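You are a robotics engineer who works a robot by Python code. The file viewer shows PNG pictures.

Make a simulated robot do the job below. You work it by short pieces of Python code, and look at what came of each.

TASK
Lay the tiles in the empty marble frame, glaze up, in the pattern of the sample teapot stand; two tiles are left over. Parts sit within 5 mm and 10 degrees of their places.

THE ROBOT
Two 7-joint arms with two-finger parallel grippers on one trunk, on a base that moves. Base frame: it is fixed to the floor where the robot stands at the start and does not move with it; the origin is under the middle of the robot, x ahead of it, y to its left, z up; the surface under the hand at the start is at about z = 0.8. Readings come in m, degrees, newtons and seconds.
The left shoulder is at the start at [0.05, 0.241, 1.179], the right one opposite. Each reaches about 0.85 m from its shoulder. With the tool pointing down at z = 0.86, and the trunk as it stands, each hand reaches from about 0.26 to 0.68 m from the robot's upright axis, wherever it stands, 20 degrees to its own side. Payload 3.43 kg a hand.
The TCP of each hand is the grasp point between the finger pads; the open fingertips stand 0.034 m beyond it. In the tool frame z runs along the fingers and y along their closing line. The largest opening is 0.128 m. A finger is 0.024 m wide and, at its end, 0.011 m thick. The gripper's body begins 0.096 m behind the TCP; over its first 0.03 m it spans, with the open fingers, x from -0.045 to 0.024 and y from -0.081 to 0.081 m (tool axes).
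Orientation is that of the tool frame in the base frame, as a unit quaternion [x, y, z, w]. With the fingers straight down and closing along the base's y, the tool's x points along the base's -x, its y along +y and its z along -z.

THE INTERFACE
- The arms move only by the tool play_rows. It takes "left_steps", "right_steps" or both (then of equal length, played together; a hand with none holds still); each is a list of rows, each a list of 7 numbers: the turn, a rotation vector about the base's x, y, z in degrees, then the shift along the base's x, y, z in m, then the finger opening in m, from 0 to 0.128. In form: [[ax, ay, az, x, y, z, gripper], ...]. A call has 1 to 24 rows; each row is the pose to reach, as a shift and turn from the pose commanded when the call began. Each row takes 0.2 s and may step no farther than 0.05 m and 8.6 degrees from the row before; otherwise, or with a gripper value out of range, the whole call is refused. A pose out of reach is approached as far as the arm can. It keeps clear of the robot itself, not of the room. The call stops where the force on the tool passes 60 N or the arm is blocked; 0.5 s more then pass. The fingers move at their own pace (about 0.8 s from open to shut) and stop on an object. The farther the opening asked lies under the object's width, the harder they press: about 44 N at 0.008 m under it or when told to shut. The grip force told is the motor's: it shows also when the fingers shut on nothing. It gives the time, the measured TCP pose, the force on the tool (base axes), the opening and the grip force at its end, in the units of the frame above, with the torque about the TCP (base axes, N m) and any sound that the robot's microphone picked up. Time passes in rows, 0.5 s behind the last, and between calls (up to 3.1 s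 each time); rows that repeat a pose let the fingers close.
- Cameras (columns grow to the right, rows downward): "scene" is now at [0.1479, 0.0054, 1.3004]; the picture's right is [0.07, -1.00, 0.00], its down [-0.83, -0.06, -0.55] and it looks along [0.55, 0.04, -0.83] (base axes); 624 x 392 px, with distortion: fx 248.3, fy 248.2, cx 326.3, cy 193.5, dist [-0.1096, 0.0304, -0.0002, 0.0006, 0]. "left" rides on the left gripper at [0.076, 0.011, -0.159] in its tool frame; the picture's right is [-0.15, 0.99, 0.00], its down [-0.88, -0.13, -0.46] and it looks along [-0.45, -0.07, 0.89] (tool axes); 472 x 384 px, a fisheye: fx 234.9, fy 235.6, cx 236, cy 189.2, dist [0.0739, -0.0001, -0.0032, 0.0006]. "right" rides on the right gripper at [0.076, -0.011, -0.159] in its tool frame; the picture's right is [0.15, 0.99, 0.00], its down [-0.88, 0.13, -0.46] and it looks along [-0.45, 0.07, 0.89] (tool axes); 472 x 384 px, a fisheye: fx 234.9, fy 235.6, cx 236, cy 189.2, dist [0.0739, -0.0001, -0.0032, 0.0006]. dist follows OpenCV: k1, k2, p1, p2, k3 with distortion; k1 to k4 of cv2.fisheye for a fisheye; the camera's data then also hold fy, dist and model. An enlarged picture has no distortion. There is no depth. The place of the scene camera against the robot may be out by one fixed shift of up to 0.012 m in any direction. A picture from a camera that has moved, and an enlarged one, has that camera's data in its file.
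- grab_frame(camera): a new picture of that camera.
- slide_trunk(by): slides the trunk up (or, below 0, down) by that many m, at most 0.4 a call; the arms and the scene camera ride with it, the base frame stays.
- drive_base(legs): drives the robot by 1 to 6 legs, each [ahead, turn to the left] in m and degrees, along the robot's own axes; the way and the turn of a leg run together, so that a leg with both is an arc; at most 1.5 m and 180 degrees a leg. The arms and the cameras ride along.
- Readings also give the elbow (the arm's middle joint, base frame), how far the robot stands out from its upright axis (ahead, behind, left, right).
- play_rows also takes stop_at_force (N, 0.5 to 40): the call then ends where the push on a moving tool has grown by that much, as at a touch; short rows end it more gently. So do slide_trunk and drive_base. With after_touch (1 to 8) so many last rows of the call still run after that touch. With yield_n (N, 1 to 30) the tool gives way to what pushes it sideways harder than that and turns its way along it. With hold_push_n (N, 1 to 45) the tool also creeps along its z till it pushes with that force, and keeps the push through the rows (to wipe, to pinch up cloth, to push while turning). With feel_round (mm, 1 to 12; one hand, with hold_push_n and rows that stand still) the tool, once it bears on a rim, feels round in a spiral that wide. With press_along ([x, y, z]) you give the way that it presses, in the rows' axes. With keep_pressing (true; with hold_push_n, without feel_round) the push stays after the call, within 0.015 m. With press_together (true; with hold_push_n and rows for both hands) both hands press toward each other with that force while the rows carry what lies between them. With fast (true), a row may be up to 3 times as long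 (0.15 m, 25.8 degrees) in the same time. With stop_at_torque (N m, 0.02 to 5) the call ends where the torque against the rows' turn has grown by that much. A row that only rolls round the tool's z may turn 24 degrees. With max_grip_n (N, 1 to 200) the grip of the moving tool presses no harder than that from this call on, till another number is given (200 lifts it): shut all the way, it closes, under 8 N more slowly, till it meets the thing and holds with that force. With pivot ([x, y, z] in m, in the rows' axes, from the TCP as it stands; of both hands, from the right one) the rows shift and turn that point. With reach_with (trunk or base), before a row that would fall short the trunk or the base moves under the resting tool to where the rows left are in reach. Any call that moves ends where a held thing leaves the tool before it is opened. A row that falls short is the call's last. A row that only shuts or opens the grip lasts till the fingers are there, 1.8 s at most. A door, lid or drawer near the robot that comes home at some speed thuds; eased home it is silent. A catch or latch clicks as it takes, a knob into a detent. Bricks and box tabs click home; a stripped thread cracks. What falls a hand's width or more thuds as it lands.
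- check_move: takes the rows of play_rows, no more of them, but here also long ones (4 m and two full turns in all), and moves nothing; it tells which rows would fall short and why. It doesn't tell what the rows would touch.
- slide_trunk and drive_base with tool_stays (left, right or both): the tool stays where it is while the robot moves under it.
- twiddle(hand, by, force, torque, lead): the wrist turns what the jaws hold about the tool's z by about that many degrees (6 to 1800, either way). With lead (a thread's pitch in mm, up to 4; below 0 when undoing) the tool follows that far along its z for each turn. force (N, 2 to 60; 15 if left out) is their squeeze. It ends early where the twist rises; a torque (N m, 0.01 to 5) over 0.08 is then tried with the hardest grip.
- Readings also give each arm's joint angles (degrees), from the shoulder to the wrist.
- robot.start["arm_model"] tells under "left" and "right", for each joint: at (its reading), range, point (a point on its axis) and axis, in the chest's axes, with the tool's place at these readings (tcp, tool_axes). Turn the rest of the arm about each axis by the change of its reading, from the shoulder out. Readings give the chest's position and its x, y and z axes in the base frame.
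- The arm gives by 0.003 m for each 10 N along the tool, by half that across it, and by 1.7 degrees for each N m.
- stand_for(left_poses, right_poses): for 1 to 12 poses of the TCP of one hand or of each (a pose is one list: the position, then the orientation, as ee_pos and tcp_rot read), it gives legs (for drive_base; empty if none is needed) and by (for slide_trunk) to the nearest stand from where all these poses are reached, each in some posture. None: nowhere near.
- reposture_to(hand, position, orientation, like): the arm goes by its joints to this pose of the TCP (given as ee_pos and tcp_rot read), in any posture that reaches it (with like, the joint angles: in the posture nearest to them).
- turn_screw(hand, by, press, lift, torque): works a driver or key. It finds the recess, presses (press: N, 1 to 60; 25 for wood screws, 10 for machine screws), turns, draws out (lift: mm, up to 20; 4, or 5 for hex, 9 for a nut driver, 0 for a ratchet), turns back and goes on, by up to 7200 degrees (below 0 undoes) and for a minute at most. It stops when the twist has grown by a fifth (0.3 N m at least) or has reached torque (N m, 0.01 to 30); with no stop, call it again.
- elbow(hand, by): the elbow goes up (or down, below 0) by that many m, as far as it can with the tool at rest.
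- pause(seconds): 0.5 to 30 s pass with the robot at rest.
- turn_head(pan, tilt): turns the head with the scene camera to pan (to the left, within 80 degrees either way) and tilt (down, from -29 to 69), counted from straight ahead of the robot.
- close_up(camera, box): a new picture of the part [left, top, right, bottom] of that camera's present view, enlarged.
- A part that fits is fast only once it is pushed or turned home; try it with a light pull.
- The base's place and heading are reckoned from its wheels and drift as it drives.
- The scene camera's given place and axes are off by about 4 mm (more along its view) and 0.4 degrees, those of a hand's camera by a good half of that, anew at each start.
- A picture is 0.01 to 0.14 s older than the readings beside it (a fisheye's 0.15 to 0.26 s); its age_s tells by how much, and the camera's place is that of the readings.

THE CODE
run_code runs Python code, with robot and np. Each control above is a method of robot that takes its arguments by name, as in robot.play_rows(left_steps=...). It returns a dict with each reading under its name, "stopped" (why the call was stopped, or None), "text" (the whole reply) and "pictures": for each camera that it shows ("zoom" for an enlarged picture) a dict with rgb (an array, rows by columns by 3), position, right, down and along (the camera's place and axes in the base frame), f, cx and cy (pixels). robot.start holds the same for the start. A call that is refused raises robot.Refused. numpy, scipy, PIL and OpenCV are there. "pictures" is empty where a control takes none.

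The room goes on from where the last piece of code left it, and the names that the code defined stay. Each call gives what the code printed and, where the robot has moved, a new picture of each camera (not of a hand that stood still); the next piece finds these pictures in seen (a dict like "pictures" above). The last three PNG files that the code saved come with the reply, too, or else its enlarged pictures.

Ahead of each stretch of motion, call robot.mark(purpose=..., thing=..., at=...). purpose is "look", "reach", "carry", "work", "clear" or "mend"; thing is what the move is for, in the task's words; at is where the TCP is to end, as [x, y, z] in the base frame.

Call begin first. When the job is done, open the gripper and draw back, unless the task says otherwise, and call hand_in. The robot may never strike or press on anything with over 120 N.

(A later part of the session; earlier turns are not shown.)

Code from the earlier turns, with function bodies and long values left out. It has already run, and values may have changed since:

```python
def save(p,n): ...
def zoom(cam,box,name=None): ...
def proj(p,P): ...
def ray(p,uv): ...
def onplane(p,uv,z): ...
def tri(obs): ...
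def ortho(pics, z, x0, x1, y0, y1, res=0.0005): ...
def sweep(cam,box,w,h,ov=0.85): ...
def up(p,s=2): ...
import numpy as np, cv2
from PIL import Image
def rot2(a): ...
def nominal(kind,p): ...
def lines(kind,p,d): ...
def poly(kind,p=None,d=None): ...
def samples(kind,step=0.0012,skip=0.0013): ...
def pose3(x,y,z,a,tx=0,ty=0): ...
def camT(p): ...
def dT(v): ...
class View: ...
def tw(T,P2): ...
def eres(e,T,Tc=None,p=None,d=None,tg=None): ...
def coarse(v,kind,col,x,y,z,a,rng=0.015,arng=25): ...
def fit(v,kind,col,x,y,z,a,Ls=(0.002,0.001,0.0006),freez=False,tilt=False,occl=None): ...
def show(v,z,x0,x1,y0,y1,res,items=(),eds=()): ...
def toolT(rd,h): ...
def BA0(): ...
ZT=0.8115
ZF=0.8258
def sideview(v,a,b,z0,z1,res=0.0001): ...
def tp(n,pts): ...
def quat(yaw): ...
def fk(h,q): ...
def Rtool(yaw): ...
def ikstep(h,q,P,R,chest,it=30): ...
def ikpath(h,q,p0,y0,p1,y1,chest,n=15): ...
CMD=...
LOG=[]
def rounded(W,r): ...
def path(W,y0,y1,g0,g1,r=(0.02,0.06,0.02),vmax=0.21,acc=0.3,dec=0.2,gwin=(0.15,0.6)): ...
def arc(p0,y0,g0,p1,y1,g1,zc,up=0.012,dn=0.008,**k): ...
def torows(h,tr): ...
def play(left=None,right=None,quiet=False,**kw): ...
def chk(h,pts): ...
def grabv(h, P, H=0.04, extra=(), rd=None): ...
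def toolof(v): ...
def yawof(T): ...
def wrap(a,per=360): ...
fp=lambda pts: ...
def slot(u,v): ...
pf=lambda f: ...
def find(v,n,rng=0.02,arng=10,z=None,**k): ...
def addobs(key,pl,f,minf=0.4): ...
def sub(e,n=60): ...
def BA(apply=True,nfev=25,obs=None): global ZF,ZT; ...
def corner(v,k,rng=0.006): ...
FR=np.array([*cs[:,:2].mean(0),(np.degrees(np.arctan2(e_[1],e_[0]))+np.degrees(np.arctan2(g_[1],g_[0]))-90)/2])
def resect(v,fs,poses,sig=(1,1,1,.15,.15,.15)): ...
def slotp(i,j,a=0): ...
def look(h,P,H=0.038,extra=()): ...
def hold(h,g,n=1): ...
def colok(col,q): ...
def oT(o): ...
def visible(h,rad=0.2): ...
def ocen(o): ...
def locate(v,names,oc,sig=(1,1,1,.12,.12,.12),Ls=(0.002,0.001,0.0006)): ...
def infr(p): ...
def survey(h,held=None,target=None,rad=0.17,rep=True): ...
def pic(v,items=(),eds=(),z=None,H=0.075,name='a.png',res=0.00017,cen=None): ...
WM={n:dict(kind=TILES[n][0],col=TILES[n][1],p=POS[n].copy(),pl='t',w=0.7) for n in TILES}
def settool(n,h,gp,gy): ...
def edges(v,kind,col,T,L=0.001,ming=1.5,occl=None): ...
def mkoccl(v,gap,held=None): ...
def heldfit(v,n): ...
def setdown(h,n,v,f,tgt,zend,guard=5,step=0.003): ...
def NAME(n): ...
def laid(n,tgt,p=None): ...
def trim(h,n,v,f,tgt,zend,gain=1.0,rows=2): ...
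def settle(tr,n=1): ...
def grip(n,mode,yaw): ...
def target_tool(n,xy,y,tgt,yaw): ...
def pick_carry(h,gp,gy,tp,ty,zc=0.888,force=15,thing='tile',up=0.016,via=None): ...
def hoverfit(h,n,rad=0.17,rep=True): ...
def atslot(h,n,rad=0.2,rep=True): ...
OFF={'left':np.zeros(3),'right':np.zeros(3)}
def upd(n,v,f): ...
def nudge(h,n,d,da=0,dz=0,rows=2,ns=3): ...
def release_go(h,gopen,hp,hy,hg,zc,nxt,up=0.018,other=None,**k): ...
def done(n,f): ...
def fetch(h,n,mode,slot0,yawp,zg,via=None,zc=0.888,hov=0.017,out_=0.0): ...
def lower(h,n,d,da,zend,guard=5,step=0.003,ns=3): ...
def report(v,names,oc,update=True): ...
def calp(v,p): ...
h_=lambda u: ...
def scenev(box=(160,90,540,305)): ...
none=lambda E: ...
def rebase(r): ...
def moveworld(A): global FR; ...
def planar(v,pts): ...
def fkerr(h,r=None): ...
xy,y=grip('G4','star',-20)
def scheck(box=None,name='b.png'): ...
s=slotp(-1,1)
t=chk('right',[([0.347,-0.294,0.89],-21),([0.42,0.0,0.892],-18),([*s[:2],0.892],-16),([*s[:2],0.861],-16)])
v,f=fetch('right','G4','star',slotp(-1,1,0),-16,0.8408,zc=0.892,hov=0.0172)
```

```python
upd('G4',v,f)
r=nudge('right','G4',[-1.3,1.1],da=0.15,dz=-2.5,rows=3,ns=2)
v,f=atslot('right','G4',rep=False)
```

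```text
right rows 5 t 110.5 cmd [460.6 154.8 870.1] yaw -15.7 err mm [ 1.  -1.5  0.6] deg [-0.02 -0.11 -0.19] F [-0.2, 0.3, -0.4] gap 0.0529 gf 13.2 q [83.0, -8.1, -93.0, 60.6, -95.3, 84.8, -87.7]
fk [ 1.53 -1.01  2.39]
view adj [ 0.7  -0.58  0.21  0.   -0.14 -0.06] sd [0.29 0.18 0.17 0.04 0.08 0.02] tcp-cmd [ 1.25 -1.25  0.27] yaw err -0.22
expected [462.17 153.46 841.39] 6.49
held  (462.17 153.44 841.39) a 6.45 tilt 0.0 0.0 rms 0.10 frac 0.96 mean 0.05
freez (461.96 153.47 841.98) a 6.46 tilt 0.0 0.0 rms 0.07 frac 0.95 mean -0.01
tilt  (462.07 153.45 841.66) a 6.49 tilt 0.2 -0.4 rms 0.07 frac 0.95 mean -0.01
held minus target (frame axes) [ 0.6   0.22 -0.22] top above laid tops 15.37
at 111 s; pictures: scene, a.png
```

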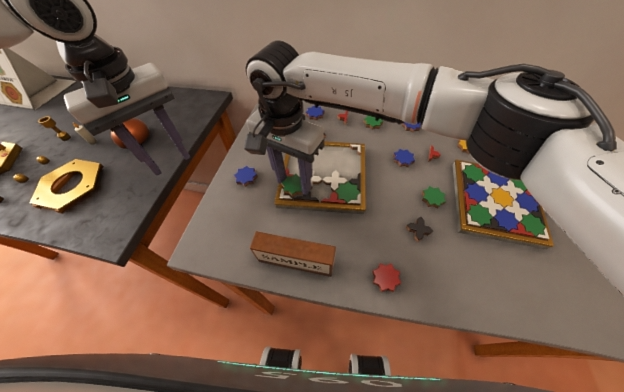

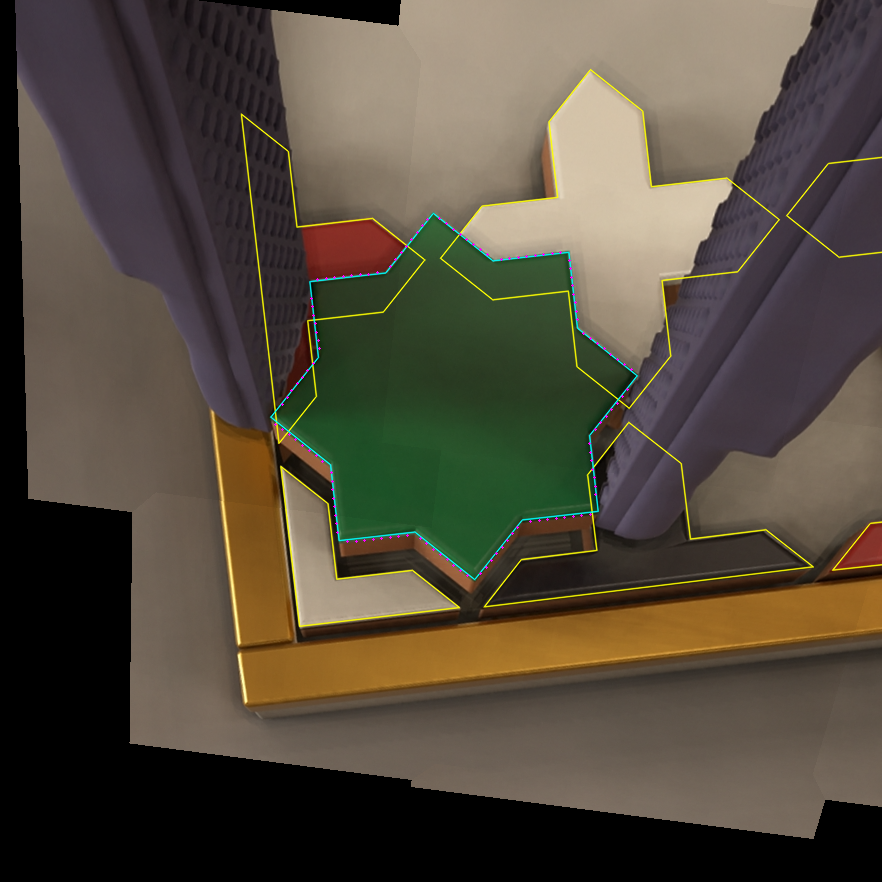

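```python
upd('G4',v,f)
r=lower('right','G4',[0.0,-0.35],0.1,0.8612,guard=4,step=0.002,ns=2)
v,f=atslot('right','G4')
```

```text
right rows 9 t 112.5 cmd [460.6 154.4 861.2] yaw -15.6 err mm [-0.3 -1.   0.3] deg [-0.02 -0.11 -0.29] F [0.0, 0.0, 1.8] gap 0.0529 gf 13.2 q [82.1, -8.2, -93.6, 60.3, -95.7, 84.0, -87.8]
fk [ 0.35 -0.92  1.72]
view adj [ 0.18 -0.69 -0.17 -0.06 -0.03 -0.08] sd [0.29 0.17 0.18 0.04 0.08 0.02] tcp-cmd [ 0.54 -0.99  0.16] yaw err -0.33
   G3 d [ 0.09 -0.01  0.03] frac 0.59 rms 0.15 off slot [-0.68 -0.71 -0.03] 
   W3 d [-0.03  0.01  0.02] frac 0.46 rms 0.05 off slot [ 0.07 -0.68 -0.13] (weak)
   R3 d [ 0.17 -0.08 -0.12] frac 1.00 rms 0.12 off slot [-1.09 -0.05 -0.58] 
   K4 d [-0.03  0.69 -0.07] frac 0.49 rms 0.05 off slot [-0.16  0.29  0.2 ] (weak)
   c0 d [-0.07  0.08 -0.2 ] frac 0.69 rms 0.09 
   c3 d [-0.05  0.03 -0.09] frac 0.66 rms 0.13 
expected [461.41 153.39 832.38] 6.45
held  (461.40 153.38 832.38) a 6.48 tilt 0.0 0.0 rms 0.11 frac 0.97 mean 0.05
freez (461.20 153.43 832.97) a 6.48 tilt 0.0 0.0 rms 0.08 frac 0.96 mean -0.01
tilt  (461.24 153.41 832.84) a 6.50 tilt 0.1 -0.2 rms 0.08 frac 0.96 mean -0.01
held minus target (frame axes) [-0.17  0.25 -0.19] top above laid tops 6.36
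at 113 s; pictures: scene, right, a.png
```

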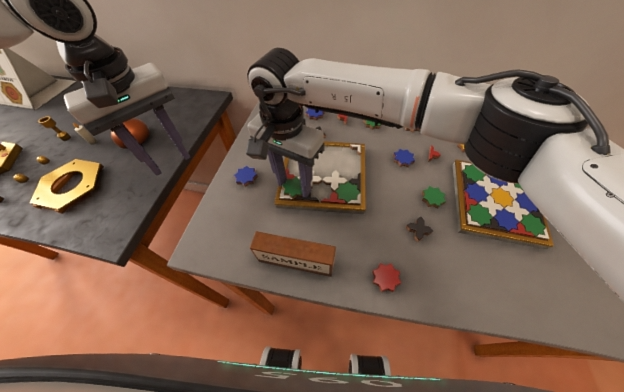

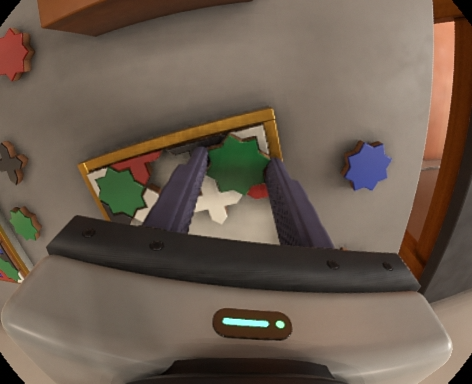

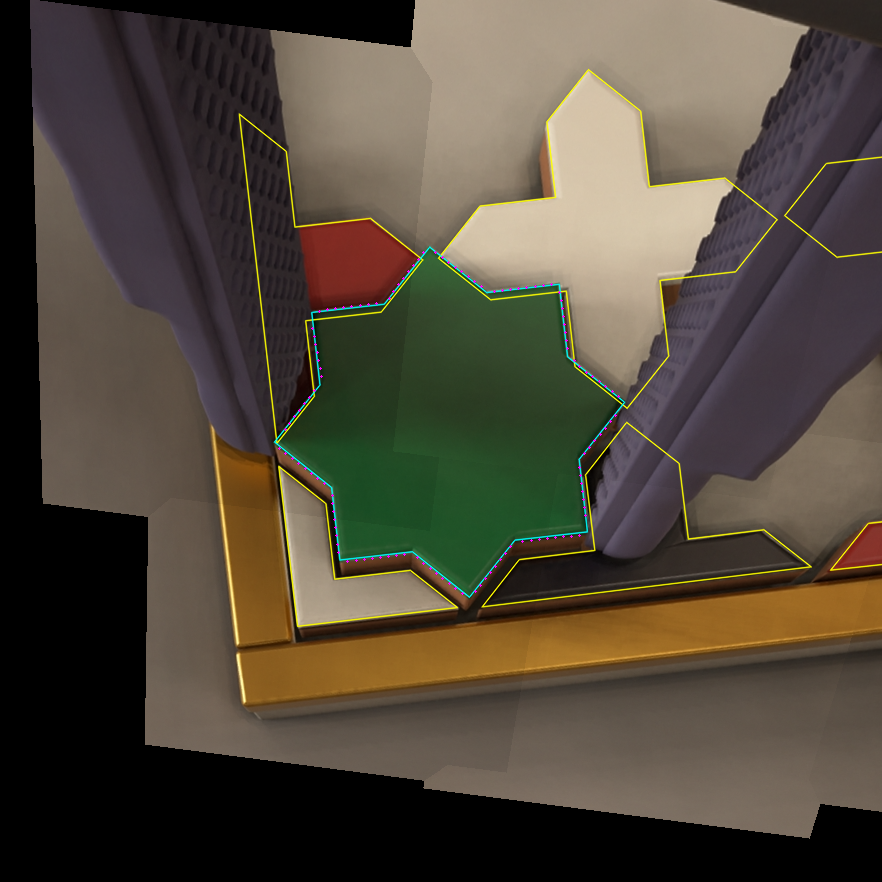

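```python
print([l for l in r['text'].split('\n') if 'force' in l])
done('G4',f)
c=CMD['right']; p=c['p'].copy(); park=[0.49,-0.15,0.95]
robot.mark(purpose='clear',thing=NAME('G4'),at=park)
r=play(right=hold('right',0.061,1),quiet=True)
r=play(right=settle(path([p,p+[0,0,0.05],park],c['yaw'],-5,0.061,0.061,r=(0.038,0.06,0.1))))
vs=scheck()
z1=zoom('scene',[200,60,340,150]); z2_=zoom('left',[130,170,290,270])
```

```text
['left_ft_force: [0.6, 0.5, -0.4]', 'left_mean force: [-0.43, 0.3, 0.54]', 'left_grip_force: 0.0', 'right_ft_force: [0.0, 0.0, 1.8]', 'right_mean force: [-0.1, 0.39, 1.19]', 'right_grip_force: 13.2']
right rows 14 t 116.3 cmd [ 490. -150.  950.] yaw -5.0 err mm [-0.8  0.   0.3] deg [0.12 0.11 0.19] F [-0.1, -0.1, 0.3] gap 0.0609 gf 0.1 q [89.7, 45.4, -87.3, 101.2, -89.6, 92.4, -112.1]
scene adj [-2.2  -0.65 -1.55  0.02 -0.18 -0.01]
   G3 d [-0.14 -0.01 -0.04] frac 0.80 rms 0.05 off slot [-0.91 -0.68 -0.1 ] 
   G4 d [-0.41  0.28  0.14] frac 0.78 rms 0.14 off slot [-0.55  0.57 -0.05] 
   W3 d [-0.23  0.01  0.05] frac 0.71 rms 0.14 off slot [-0.13 -0.67 -0.1 ] 
   W4 d [-0.23 -0.11 -0.04] frac 0.69 rms 0.13 off slot [ 0.2  -0.09 -0.21] 
   R3 d [-0.08 -0.17  0.17] frac 0.59 rms 0.11 off slot [-1.34 -0.1  -0.28] 
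   R4 d [-0.15  0.07  0.14] frac 0.71 rms 0.06 off slot [ 0.15  0.01 -0.01] 
   K3 d [ 0.11 -0.13  0.04] frac 0.71 rms 0.08 off slot [ 0.08 -0.14 -0.18]
at 116 s; pictures: scene, right, b.png
```

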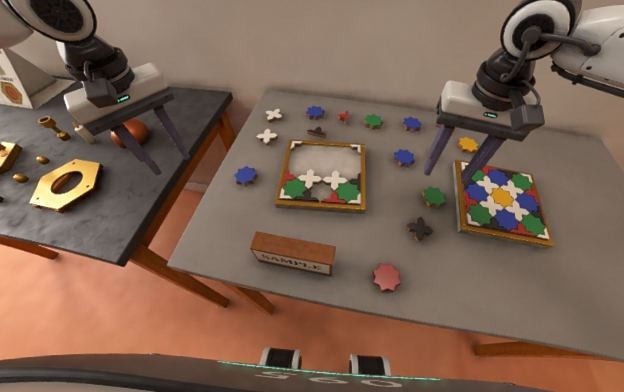

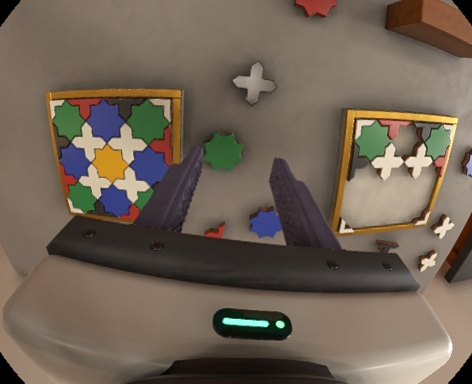

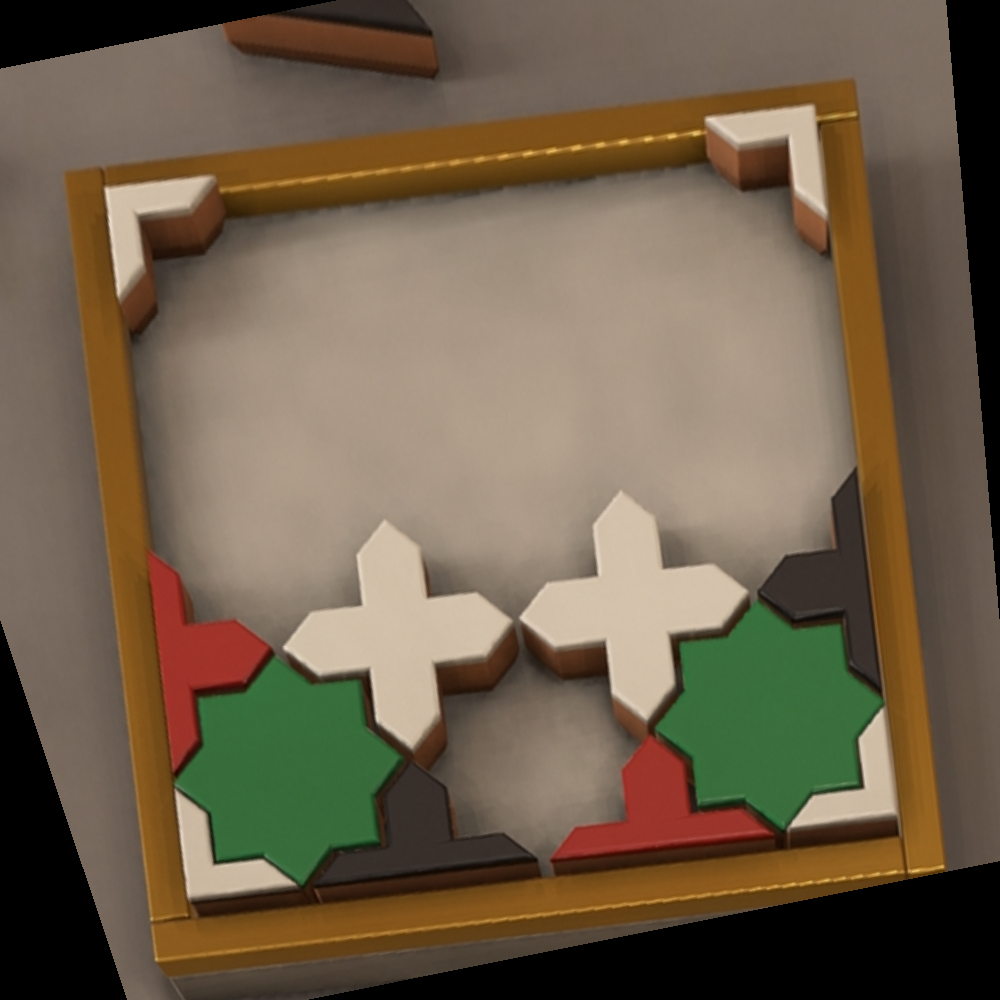

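```python
z1=zoom('scene',[150,130,260,250]); z2_=zoom('left',[170,160,270,250]); z3_=zoom('right',[0,230,100,330])
Image.fromarray(np.hstack([cv2.resize(z1['rgb'],None,fx=2,fy=2)[:780],up(z2_)[:780]])).save('a.png'); print(z1['rgb'].shape,z2_['rgb'].shape)
```

```text
Traceback (most recent call last):
  File "code61", line 3, in <module>
    Image.fromarray(np.hstack([cv2.resize(z1['rgb'],None,fx=2,fy=2)[:780],up(z2_)[:780]])).save('a.png'); print(z1['rgb'].shape,z2_['rgb'].shape)
                    ~~~~~~~~~^^^^^^^^^^^^^^^^^^^^^^^^^^^^^^^^^^^^^^^^^^^^^^^^^^^^^^^^^^^^
ValueError: all the input array dimensions except for the concatenation axis must match exactly, but along dimension 0, the array at index 0 has size 776 and the array at index 1 has size 780
at 116 s; pictures: 678_zoom.png, 679_zoom.png, 680_zoom.png
```

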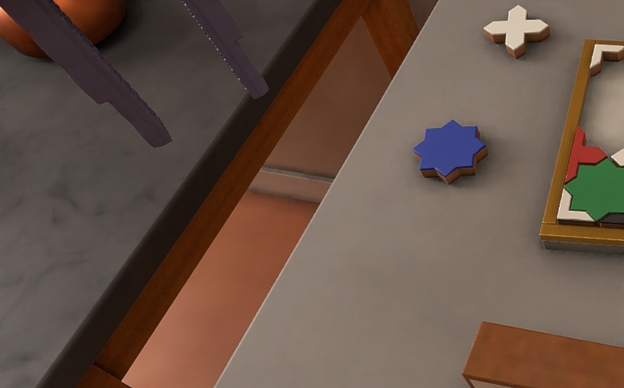

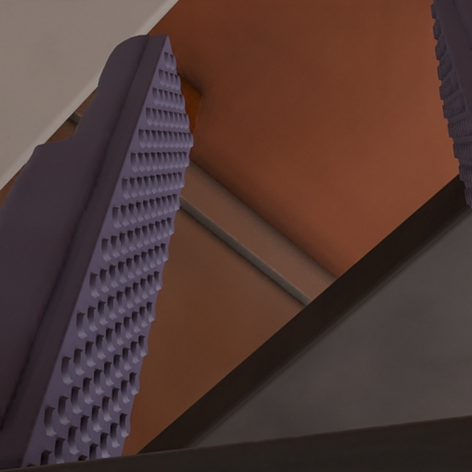

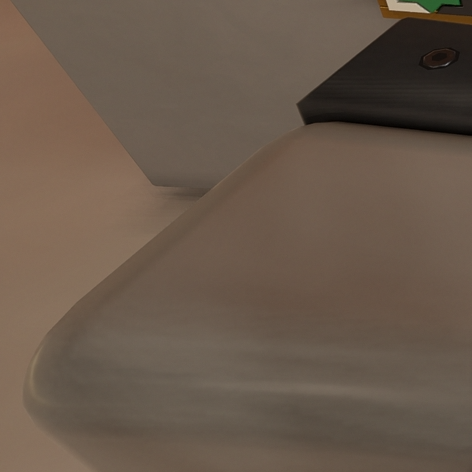

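```python
print(onplane(calp(vs,z1),np.array([[255,192],[318,204.]]),0.0), onplane(z2_,np.array([[205,168],[335,275.]]),0.0))
print(onplane(calp(vs,z1),np.array([[262,165],[333,178.]]),0.08), onplane(z2_,np.array([[185,210],[300,303.]]),0.08))
print(onplane(z3_,np.array([[155,184.],[205,190]]),0.799))
```

```text
[[0.862 1.092 0.   ]
 [0.86  0.95  0.   ]] [[0.86  0.642 0.   ]
 [0.86  0.857 0.   ]]
[[0.881 1.045 0.08 ]
 [0.879 0.892 0.08 ]] [[0.879 0.639 0.08 ]
 [0.88  0.817 0.08 ]]
[[ 0.847 -0.719  0.799]
 [ 0.853 -0.676  0.799]]
at 116 s; pictures: none, as the robot has not moved
```

```python
robot.mark(purpose='reach',thing=NAME('K1'),at=[0.679,0.147,0.841])
r=robot.drive_base(legs=[[0.135,-12]]); LOG.append(r); print(r['text'])
rebase(r)
```

```text
clock: 122.0
left_ee_pos: [0.58, 0.3106, 0.9602]
left_tcp_rot: [-0.36, 0.933, -0.002, 0.001]
left_ft_force: [0.6, -0.5, 0.0]
left_ft_torque: [-0.02, 0.03, 0.0]
left_finger_gap: 0.0494
left_grip_force: 0.1
left_joint angles: [104.1, 62.6, -103.9, 103.3, 96.0, -87.1, 84.8]
left_elbow: [0.3475, 0.5007, 1.2082]
right_ee_pos: [0.57, -0.2322, 0.9516]
right_tcp_rot: [0.131, 0.991, 0.0, 0.0]
right_ft_force: [-0.2, 0.0, -0.4]
right_ft_torque: [-0.04, 0.0, -0.01]
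right_finger_gap: 0.0609
right_grip_force: 0.0
right_joint angles: [89.7, 45.4, -87.3, 101.1, -89.6, 92.4, -112.0]
right_elbow: [0.3758, -0.4584, 1.1724]
trunk travel left (down, up): [-0.345, 0.056]
robot x, y, heading: [0.1154, 0.0026, -2.9]
stands out: [0.514, 0.28, 0.574, 0.51]
chest position: [0.1146, 0.0038, 1.1745]
chest axes: [[0.9987, -0.0502, 0.0], [0.0502, 0.9987, 0.0], [0.0, 0.0, 1.0]]
head pan, tilt: [4.0, 56.3]
stops so far: 1
stopped in leg 1: the robot was blocked (the scanner: something stands in the base's way); the commanded pose is now the measured one
left [581.999 312.093 960.   ] 42.12 reading minus cmd [-2.  -1.5  0.2] 0.08
right [ 571.971 -228.824  950.   ] -15.13 reading minus cmd [-2.  -3.4  1.6] 0.07
at 122 s; pictures: scene, right, left
```

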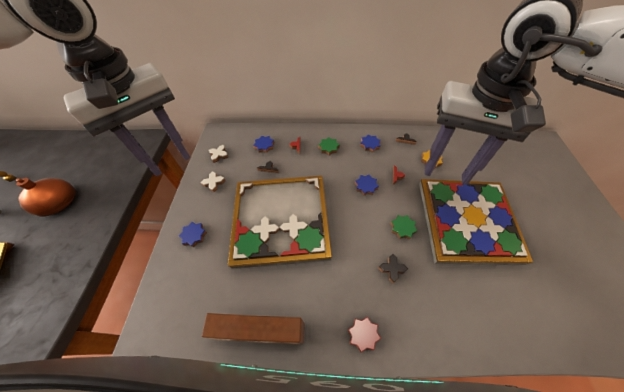

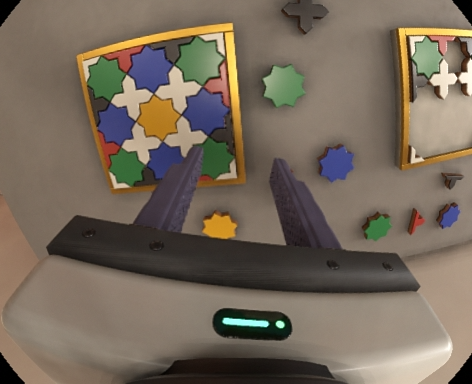

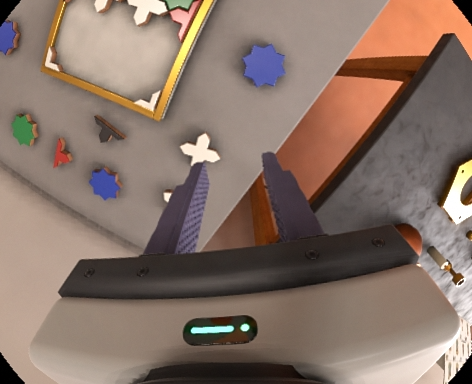

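```python
vs=scenev((170,125,460,355)); names=[n for n in WM if n not in('Y',)]
u,sd=locate(vs,names,none,sig=(6,6,3,.15,.15,1),Ls=(0.007,0.005,0.003,0.0015,0.0008)); print(u,sd); A=planar(vs,[o['p'] for o in WM.values()])
report(vs,names,none,update=False)
HV={}
for h,box in (('left',[20,5,300,215]),('right',[255,5,468,250])):
    w=View(h,sweep(h,box,80,80)); w.fits={}; oc=mkoccl(w,r[h+'_finger_gap'])
    u,sd=locate(w,list(WM),oc,sig=(6,6,3,.2,.2,1),Ls=(0.007,0.005,0.003,0.0015,0.0008)); print(h,u,sd); planar(w,[o['p'] for o in WM.values()]); HV[h]=w
    print('located',toolof(w)[:3,3]*1e3,yawof(toolof(w)),'reading',r[h+'_ee_pos'],'cmd',CMD[h]['p']*1e3,CMD[h]['yaw'])
Image.fromarray(show(vs,ZT,0.26,0.82,-0.34,0.36,0.0006,[(o['kind'],oT(o)) for o in WM.values()])).save('a.png')
```

```text
[ 0.614  0.457 -0.706 -0.025 -0.043 -0.133] [0.113 0.139 0.126 0.013 0.015 0.007]
shift at the work [-1.07  0.47  0.49] turn 0.133
   B1 d [ 0.01  0.07 -0.04] frac 0.62 rms 0.08 
   B2 d [-0.05 -0.04 -0.32] frac 0.74 rms 0.08 
   B3 d [0.06 0.08 0.08] frac 0.64 rms 0.06 
   B4 d [ 0.01 -0.04 -0.05] frac 0.73 rms 0.07 
   G1 d [-0.04  0.01 -0.02] frac 0.63 rms 0.07 
   G2 d [0.04 0.01 0.02] frac 0.80 rms 0.06 
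   G3 d [-0.06 -0.04  0.06] frac 0.94 rms 0.09 off slot [-0.83 -0.72  0.  ] 
   G4 d [-0.51  0.2   0.14] frac 0.92 rms 0.10 off slot [-0.65  0.5  -0.05] 
   RS d [-0.05  0.14 -0.03] frac 1.00 rms 0.07 
   W1 d [-0.25 -0.24  0.03] frac 0.62 rms 0.08 
   W2 d [-0.12 -0.12 -0.08] frac 0.71 rms 0.11 
   W3 d [-0.22 -0.06  0.08] frac 0.76 rms 0.11 off slot [-0.12 -0.73 -0.07] 
   W4 d [-0.15 -0.17  0.08] frac 0.77 rms 0.12 off slot [ 0.28 -0.15 -0.09] 
   KC d [-0.02 -0.41  0.12] frac 0.93 rms 0.09 
   R1 d [-0.25  0.08  0.07] frac 0.79 rms 0.13 
   R2 d [ 0.03  0.02 -0.11] frac 0.92 rms 0.11 
   R3 d [ 0.08 -0.13  0.01] frac 0.99 rms 0.14 off slot [-1.19 -0.08 -0.44] 
   R4 d [-0.09  0.01  0.05] frac 0.72 rms 0.06 off slot [ 0.21 -0.05 -0.1 ] 
   K1 d [ 0.3  -0.08  0.78] frac 0.55 rms 0.10 (weak)
   K2 d [-0.14 -0.09 -0.18] frac 0.59 rms 0.11 (weak)
   K3 d [ 1.11 -0.97  0.02] frac 0.75 rms 0.12 off slot [ 0.97 -1.09 -0.21] (weak)
   K4 d [-0.52 -0.11 -0.04] frac 0.83 rms 0.09 off slot [-0.75 -0.45  0.23] 
   c0 d [ 0.1  -0.04  0.04] frac 1.00 rms 0.11 
   c1 d [-0.06  0.06  0.11] frac 0.77 rms 0.12 
   c2 d [ 0.14 -0.31 -0.03] frac 0.73 rms 0.10 
   c3 d [-0.03  0.   -0.11] frac 1.00 rms 0.14 
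left [ 2.652 -0.711 -0.652 -0.002  0.079 -0.177] [0.167 0.17  0.14  0.031 0.028 0.013]
shift at the work [-1.54  0.89  0.72] turn 0.177
located [582.933 309.682 959.614] 41.940696026367554 reading [0.58, 0.3106, 0.9602] cmd [581.999 312.093 960.   ] 42.12242974236
right [-2.076 -0.72  -0.155 -0.03  -0.176 -0.097] [0.156 0.151 0.168 0.031 0.021 0.013]
shift at the work [0.71 1.01 0.05] turn 0.097
located [ 569.882 -231.353  949.831] -15.256680796028027 reading [0.57, -0.2322, 0.9516] cmd [ 571.971 -228.824  950.   ] -15.127664639528641
at 122 s; pictures: a.png
```

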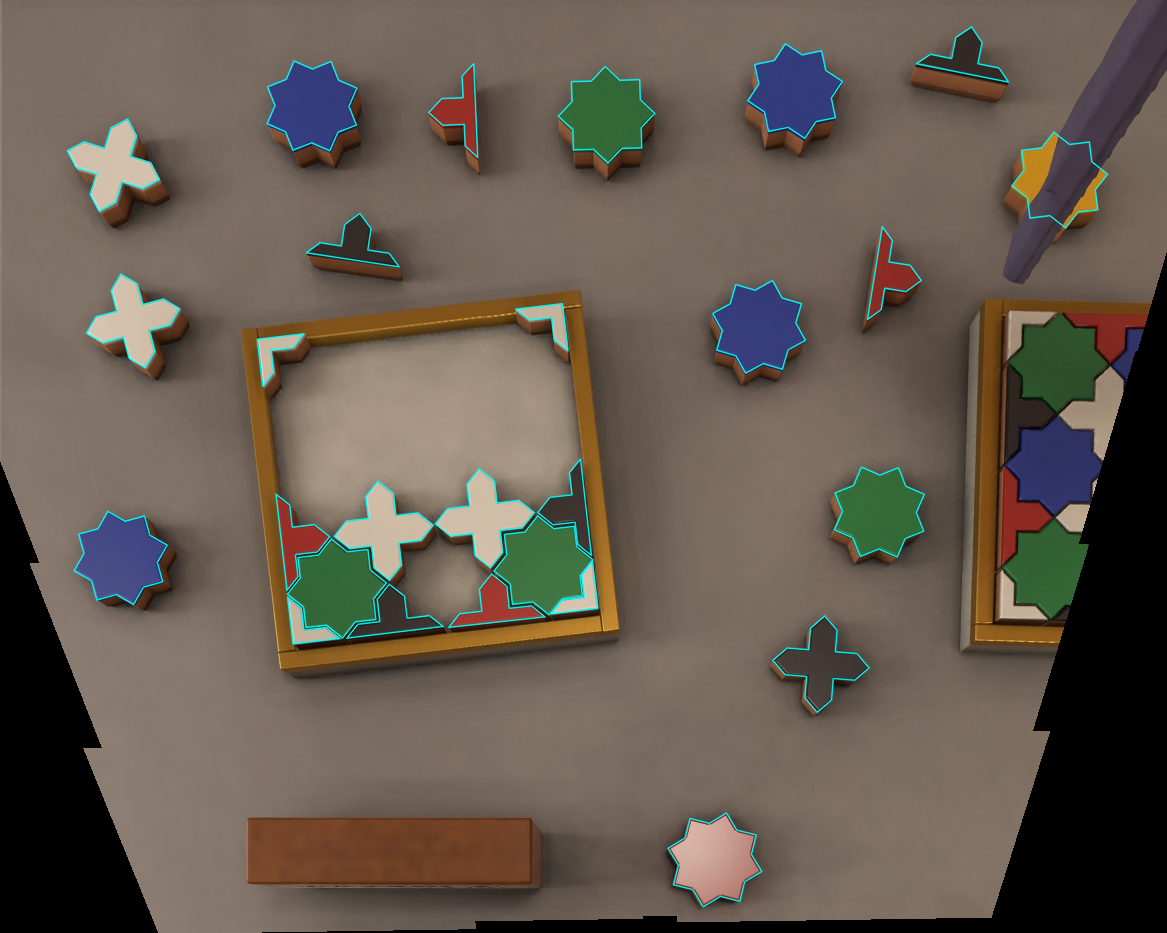

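```python
WM['c2']['p'][:2]+=[0.00011,-0.00030]; WM['G4']['p'][:2]+=[-0.0004,0.0002]
for n in ('W1','W2','K1','R1'):
    f=vs.fits[n]; WM[n]['p']=np.array([f['x'],f['y'],f['a']])
cs=np.array([WM['c%d'%k]['p'] for k in range(4)]); e_=cs[1,:2]-cs[0,:2]+cs[2,:2]-cs[3,:2]; g_=cs[3,:2]-cs[0,:2]+cs[2,:2]-cs[1,:2]
FR=np.array([*cs[:,:2].mean(0),(np.degrees(np.arctan2(e_[1],e_[0]))+np.degrees(np.arctan2(g_[1],g_[0]))-90)/2])
moveworld(A); print(FR*[1e3,1e3,1])
def resync(HV,A):
    for h,w in HV.items():
        T=toolof(w); CMD[h]['p']=np.array([*(A[:2,:2]@T[:2,3]+A[:2,2]),T[2,3]+0.0002]); CMD[h]['yaw']+=wrap(yawof(T)+np.degrees(np.arctan2(A[1,0],A[0,0]))-CMD[h]['yaw']); OFF[h]=np.array([0,0,-0.0003]); print(h,CMD[h])
resync(HV,A)
g1,y1=grip('K1','basetip',60); g2,y2=grip('R1','basetip',0); g3,y3=grip('B1','star',20); g4,y4=grip('B4','star',30); g5,y5=grip('W1','cross',20); print(y1,y2,y3,y4,y5)
S=lambda i,j,z: [*slotp(i,j)[:2],z]
print(chk('left',[([*g1,0.84],y1),(S(0.5,1.25,0.856),6.7),([*g2,0.89],y2),([*g2,0.84],y2),(S(0.5,-1.25,0.856),6.7),([*g5,0.836],y5),(S(0.5,-0.5,0.85),51.7),([*g4,0.84],y4),(S(-1,0,0.86),29),([*g3,0.84],y3),(S(0,1,0.86),29)]))
```

```text
[526.988 100.825   6.776]
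left {'p': array([0.581, 0.31 , 0.96 ]), 'yaw': np.float64(42.07374931781868), 'g': 0.05}
right {'p': array([ 0.569, -0.231,  0.95 ]), 'yaw': np.float64(-15.123627504576897), 'g': 0.061}
82.28710213734432 2.680327515192232 -0.6333134835657717 38.09665576323724 27.795621774437535
every row is in reach
at 122 s; pictures: scene
```

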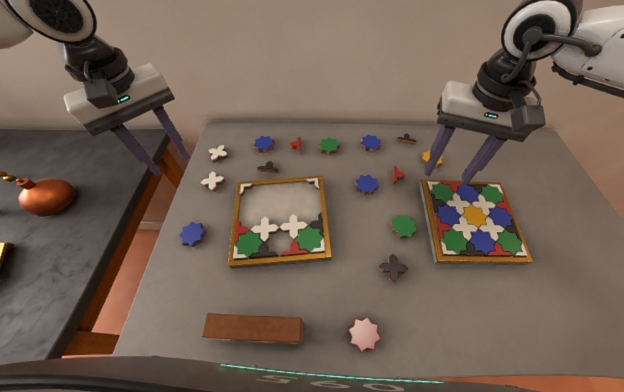

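```python
xy,y=grip('K1','basetip',60); c=CMD['left']
robot.mark(purpose='reach',thing=NAME('K1'),at=[*map(float,xy),0.841])
r=play(left=settle(path([c['p'],[*xy,0.915],[*xy,0.864]],c['yaw'],y,0.05,0.044,r=(0.12,0.06,0.04),dec=0.13),2)); print(fkerr('left'))
v,f=hoverfit('left','K1',rad=0.2)
```

```text
left rows 14 t 125.5 cmd [677.3 147.4 864. ] yaw 82.3 err mm [-2.3  0.7  0.3] deg [ 0.06 -0.25 -0.24] F [0.0, 0.3, 0.5] gap 0.0452 gf 0.1 q [90.0, 27.5, -104.3, 73.5, 93.9, -76.2, 130.5]
[0.28 3.03 0.73]
view adj [-0.87 -0.56  0.2   0.18  0.04 -0.1 ] sd [0.12 0.17 0.07 0.04 0.03 0.01] tcp-cmd [-1.01  0.29  0.35] yaw err -0.21
K1 coarse 0.68 (663.01 149.39 811.81) a -8.62 tilt 0.0 0.0 rms 0.16 frac 0.77 mean 0.01 was [662.571 149.357  -7.713]
   G3 d [-0.3  -0.09 -0.01] frac 0.77 rms 0.16 off slot [-1.07 -0.74 -0.07] 
   W3 d [-0.02 -0.02  0.02] frac 0.71 rms 0.09 off slot [ 0.08 -0.72 -0.13] 
   W4 d [ 0.02 -0.17 -0.03] frac 0.65 rms 0.09 off slot [ 0.45 -0.17 -0.21] 
   R4 d [ 0.12 -0.01  0.04] frac 0.63 rms 0.07 off slot [ 0.41 -0.09 -0.11] 
   c1 d [-0.05  0.05 -0.19] frac 0.91 rms 0.09 
   c2 d [ 0.08 -0.13 -0.32] frac 0.88 rms 0.09
at 126 s; pictures: scene, left, a.png
```

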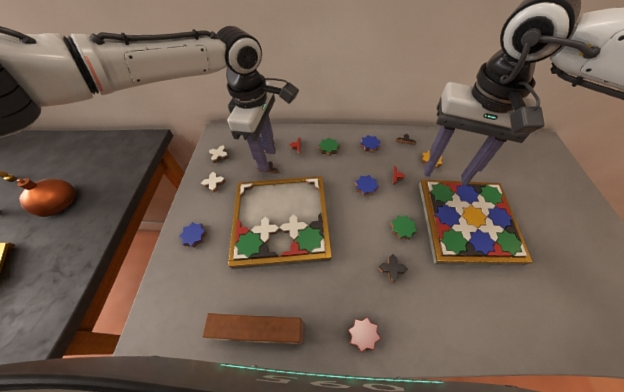

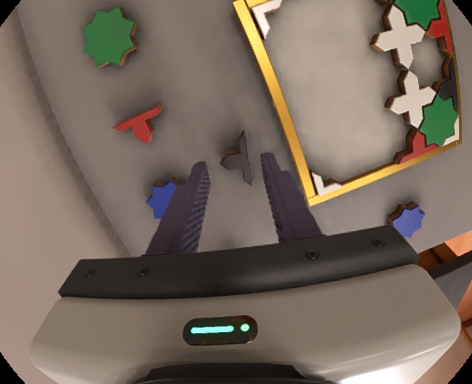

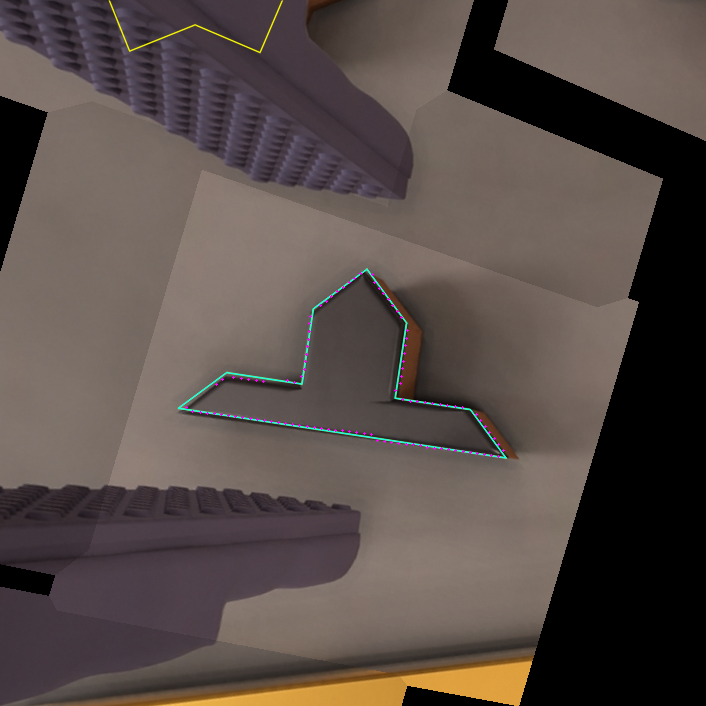

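```python
OFF['left']=np.array([-0.0004,0.0002,-0.0002])
v,f=fetch('left','K1','basetip',slotp(0.5,1.5,-90),6,0.8408,out_=0.0003,zc=0.892)
```

```text
grip [0.678 0.147] 81.37530197559727 -> [0.548 0.179] 6.775967432705954
left rows 5 t 128.3 cmd [678.1 147.  841. ] yaw 81.4 err mm [-1.9 -1.5 -0.1] deg [ 0.07 -0.09  0.03] F [1.3, -0.2, 0.6] gap 0.0274 gf 13.1 q [88.7, 26.0, -106.5, 71.7, 94.3, -73.5, 129.6]
left rows 17 t 131.8 cmd [548.3 179.  872.2] yaw 6.8 err mm [-1.2  1.3 -0.2] deg [-0.24  0.22  0.11] F [-0.6, -0.4, -0.2] gap 0.0275 gf 12.5 q [94.2, 46.1, -107.2, 110.1, 88.1, -75.6, 73.5]
fk [ 1.03  3.08 -0.48]
view adj [-0.45  1.08 -1.3  -0.06 -0.15  0.01] sd [0.14 0.11 0.07 0.03 0.03 0.01] tcp-cmd [ 0.03  1.1  -0.7 ] yaw err 0.07
   G3 d [ 0.01 -0.4   0.02] frac 0.88 rms 0.17 off slot [-0.81 -1.08 -0.04] 
   G4 d [0.04 0.05 0.05] frac 1.00 rms 0.05 off slot [-0.5   0.53 -0.14] 
   W3 d [0.02 0.02 0.02] frac 1.00 rms 0.08 off slot [ 0.13 -0.68 -0.13] 
   W4 d [-0.05  0.04 -0.06] frac 0.83 rms 0.12 off slot [ 0.4  -0.13 -0.27] 
   R3 d [ 0.05 -0.11  0.01] frac 0.99 rms 0.11 off slot [-1.21 -0.06 -0.44] 
   R4 d [0.08 0.09 0.05] frac 1.00 rms 0.06 off slot [ 0.38  0.01 -0.1 ] 
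   K3 d [ 0.33 -0.01  0.07] frac 0.69 rms 0.11 off slot [ 0.31 -0.05 -0.15] (weak)
   K4 d [-0.86  0.13 -0.3 ] frac 0.70 rms 0.10 off slot [-1.05 -0.17 -0.03] 
   c0 d [-0.09  0.1  -0.16] frac 0.69 rms 0.05 
   c1 d [0.   0.07 0.02] frac 0.57 rms 0.02 
   c2 d [-0.07  0.03  0.07] frac 0.66 rms 0.09 
   c3 d [-0.01 -0.05 -0.13] frac 1.00 rms 0.07 
expected [546.5  194.78 842.44] -83.16
held  (549.30 194.85 842.44) a -82.82 tilt 0.0 0.0 rms 0.10 frac 0.59 mean 0.00
freez (548.93 194.90 843.23) a -82.92 tilt 0.0 0.0 rms 0.11 frac 0.57 mean 0.01
tilt  (548.94 195.13 842.09) a -83.78 tilt -5.3 -2.0 rms 0.07 frac 0.59 mean -0.01
held minus target (frame axes) [3.25 0.43 0.41] top above laid tops 16.42
at 132 s; pictures: scene, left, a.png
```

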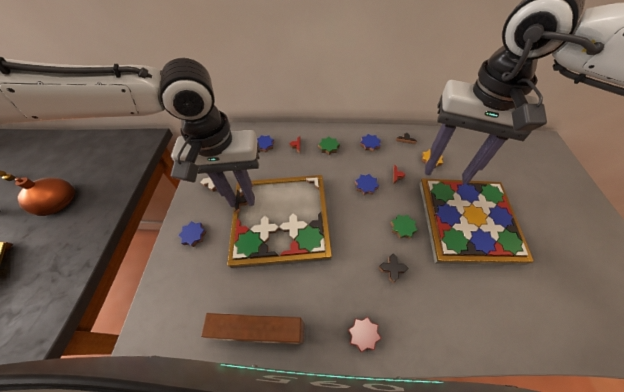

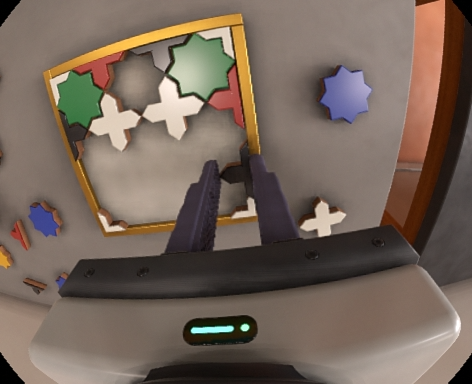

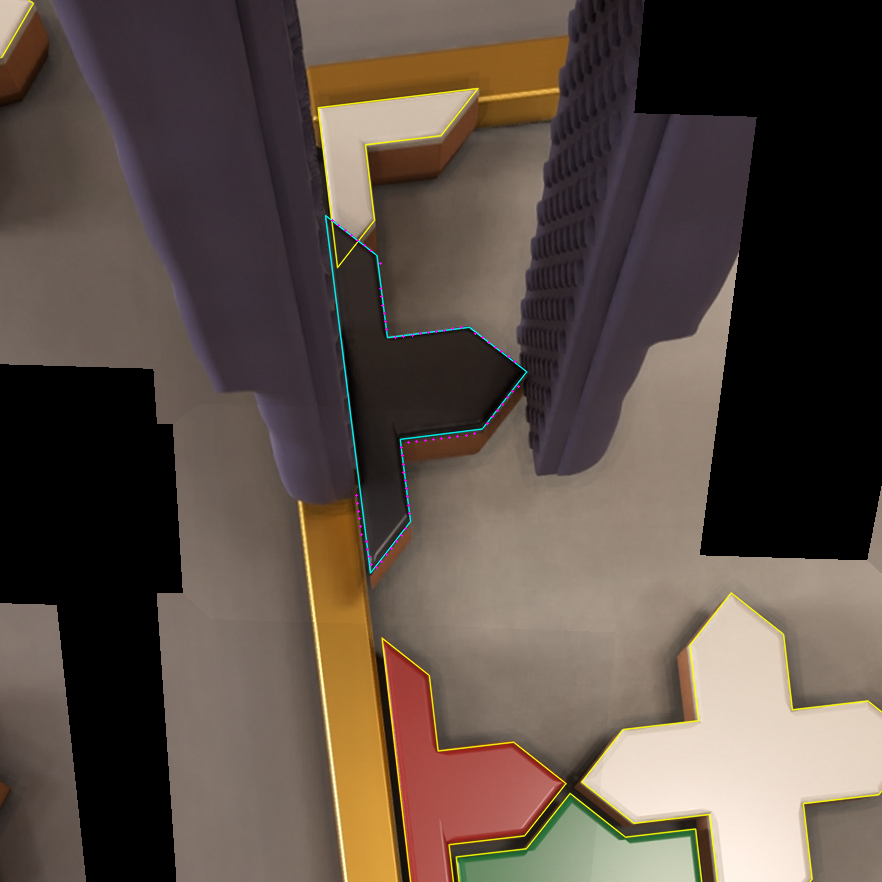

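```python
upd('K1',v,f)
r=lower('left','K1',[-2.8,-0.15],-0.35,0.8564)
v,f=atslot('left','K1',rep=False)
```

```text
left rows 11 t 134.2 cmd [545.5 178.9 856.4] yaw 6.4 err mm [-1.6  0.7 -0.4] deg [-0.12  0.11 -0.12] F [0.3, 0.1, -1.3] gap 0.0275 gf 13.0 q [92.5, 45.8, -107.9, 110.3, 86.2, -74.2, 73.9]
fk [-0.04  1.79  0.65]
view adj [-0.87 -0.22  0.17 -0.04 -0.05 -0.04] sd [0.12 0.1  0.07 0.03 0.03 0.01] tcp-cmd [-1.27 -0.26  0.4 ] yaw err -0.10
expected [545.33 193.32 827.73] -83.33
held  (545.24 193.33 827.73) a -83.31 tilt 0.0 0.0 rms 0.09 frac 0.59 mean 0.01
freez (545.26 193.33 827.69) a -83.31 tilt 0.0 0.0 rms 0.09 frac 0.59 mean 0.02
tilt  (545.64 193.35 826.53) a -83.37 tilt -0.6 -1.3 rms 0.08 frac 0.58 mean 0.02
held minus target (frame axes) [-0.96 -0.6  -0.08] top above laid tops 1.71
at 134 s; pictures: scene, left, a.png
```

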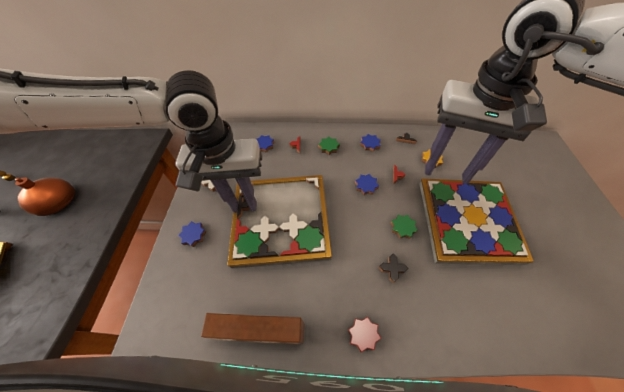

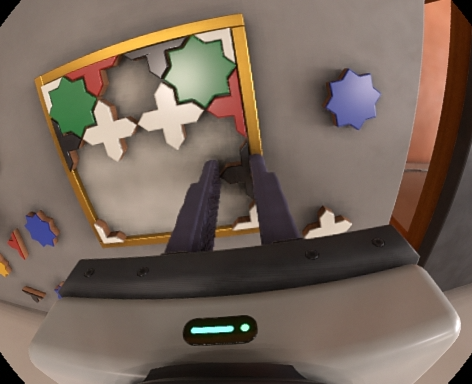

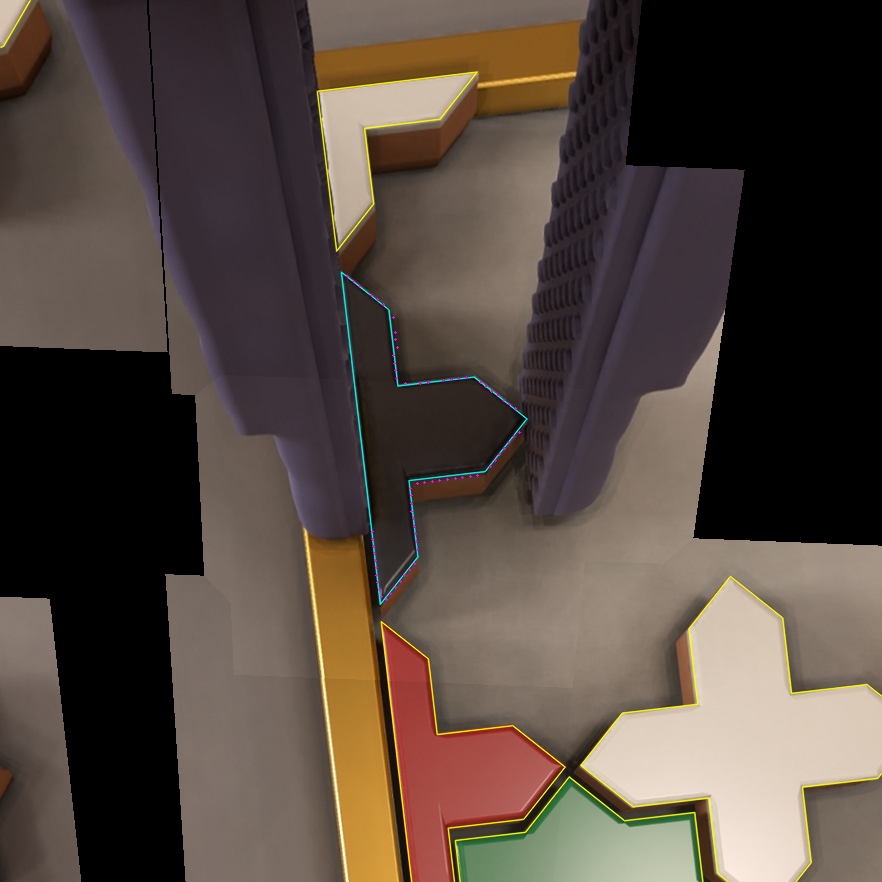

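```python
r=nudge('left','K1',[0.75,0.45],dz=-0.5,rows=1,ns=3)
v,f=atslot('left','K1',rep=False)
```

```text
left rows 4 t 135.1 cmd [546.2 179.3 855.9] yaw 6.4 err mm [-1.1  0.3 -0.3] deg [-0.12  0.11 -0.12] F [0.8, 0.6, 0.3] gap 0.0275 gf 12.8 q [92.3, 45.9, -107.9, 110.1, 86.1, -74.1, 73.6]
fk [-0.14  2.4  -0.19]
view adj [-0.67  0.52 -0.71 -0.04 -0.01 -0.07] sd [0.12 0.1  0.08 0.03 0.03 0.01] tcp-cmd [-0.98  0.25 -0.1 ] yaw err -0.11
expected [546.37 194.28 826.73] -83.34
held  (546.28 194.36 826.73) a -83.18 tilt 0.0 0.0 rms 0.12 frac 0.53 mean 0.04
freez (544.25 194.84 831.42) a -83.16 tilt 0.0 0.0 rms 0.08 frac 0.56 mean -0.02
tilt  (544.32 194.84 831.35) a -83.17 tilt 0.4 -0.4 rms 0.11 frac 0.59 mean -0.02
held minus target (frame axes) [0.2  0.31 0.04] top above laid tops 0.71
at 135 s; pictures: scene, a.png
```

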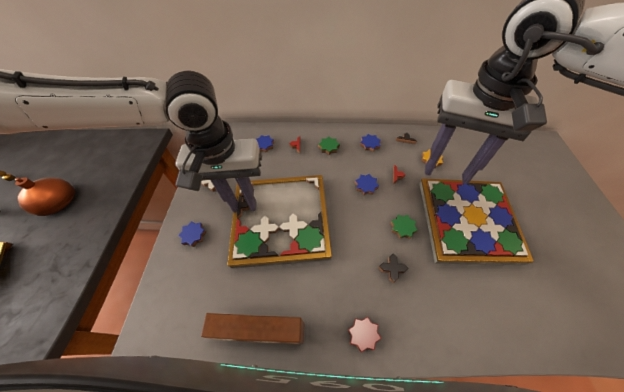

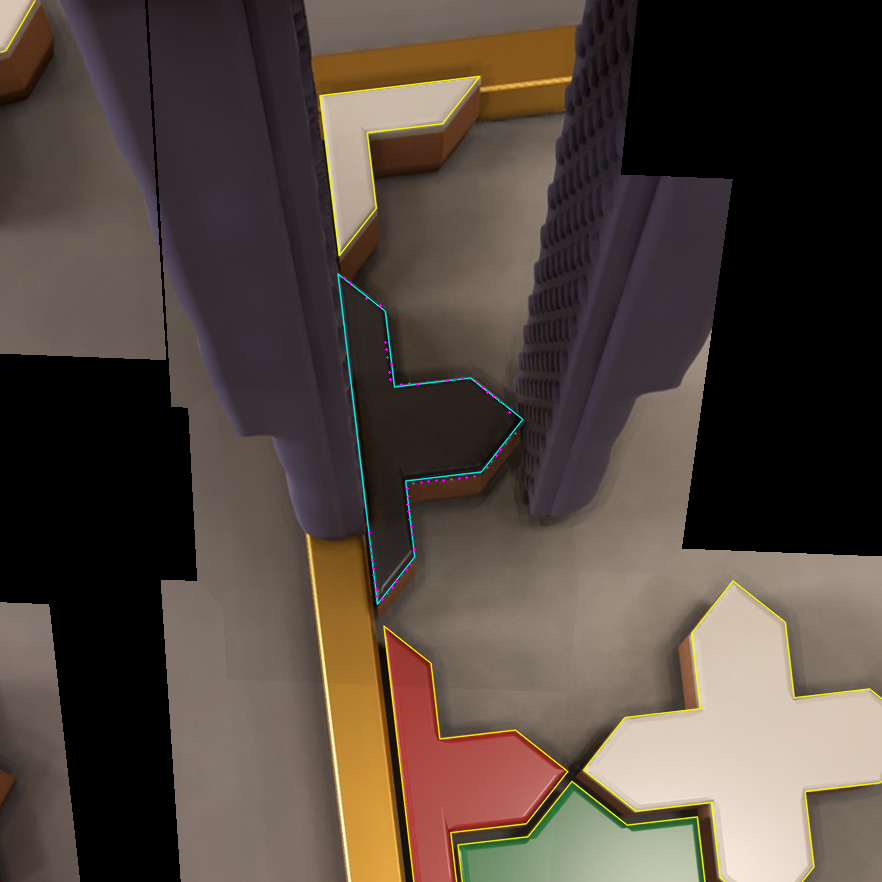

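```python
done('K1',f)
OFF['left']=np.array([-0.0008,0.0001,-0.0001])
xy,y=grip('R1','basetip',0); print(xy,y)
r=release_go('left',0.036,[*(xy-OFF['left'][:2]),0.864],y,0.044,0.885,NAME('R1'),up=0.012,dec=0.13,vmax=0.17)
v,f=hoverfit('left','R1',rad=0.2)
```

```text
[0.752 0.09 ] 2.680327515192232
opened 0.0356 135.9
left rows 13 t 138.7 cmd [752.7  89.8 864. ] yaw 2.7 err mm [-1.6  0.5  0.1] deg [-0.12  0.11  0.07] F [0.0, 0.2, 0.0] gap 0.0433 gf 0.1 q [85.0, 2.5, -98.8, 29.2, 95.7, -81.3, 32.3]
view adj [ 0.77  0.07 -0.13 -0.04  0.13 -0.01] sd [0.21 0.14 0.07 0.03 0.05 0.02] tcp-cmd [-0.28 -0.25 -0.26] yaw err -0.01
R1 coarse 0.96 (752.68 75.17 811.81) a 92.71 tilt 0.0 0.0 rms 0.11 frac 0.99 mean -0.05 was [752.626  75.062  92.68 ]
   c1 d [-0.14 -0.12 -0.03] frac 0.93 rms 0.10 
   c2 d [ 0.03 -0.08 -0.19] frac 0.68 rms 0.11
at 139 s; pictures: scene, left, a.png
```

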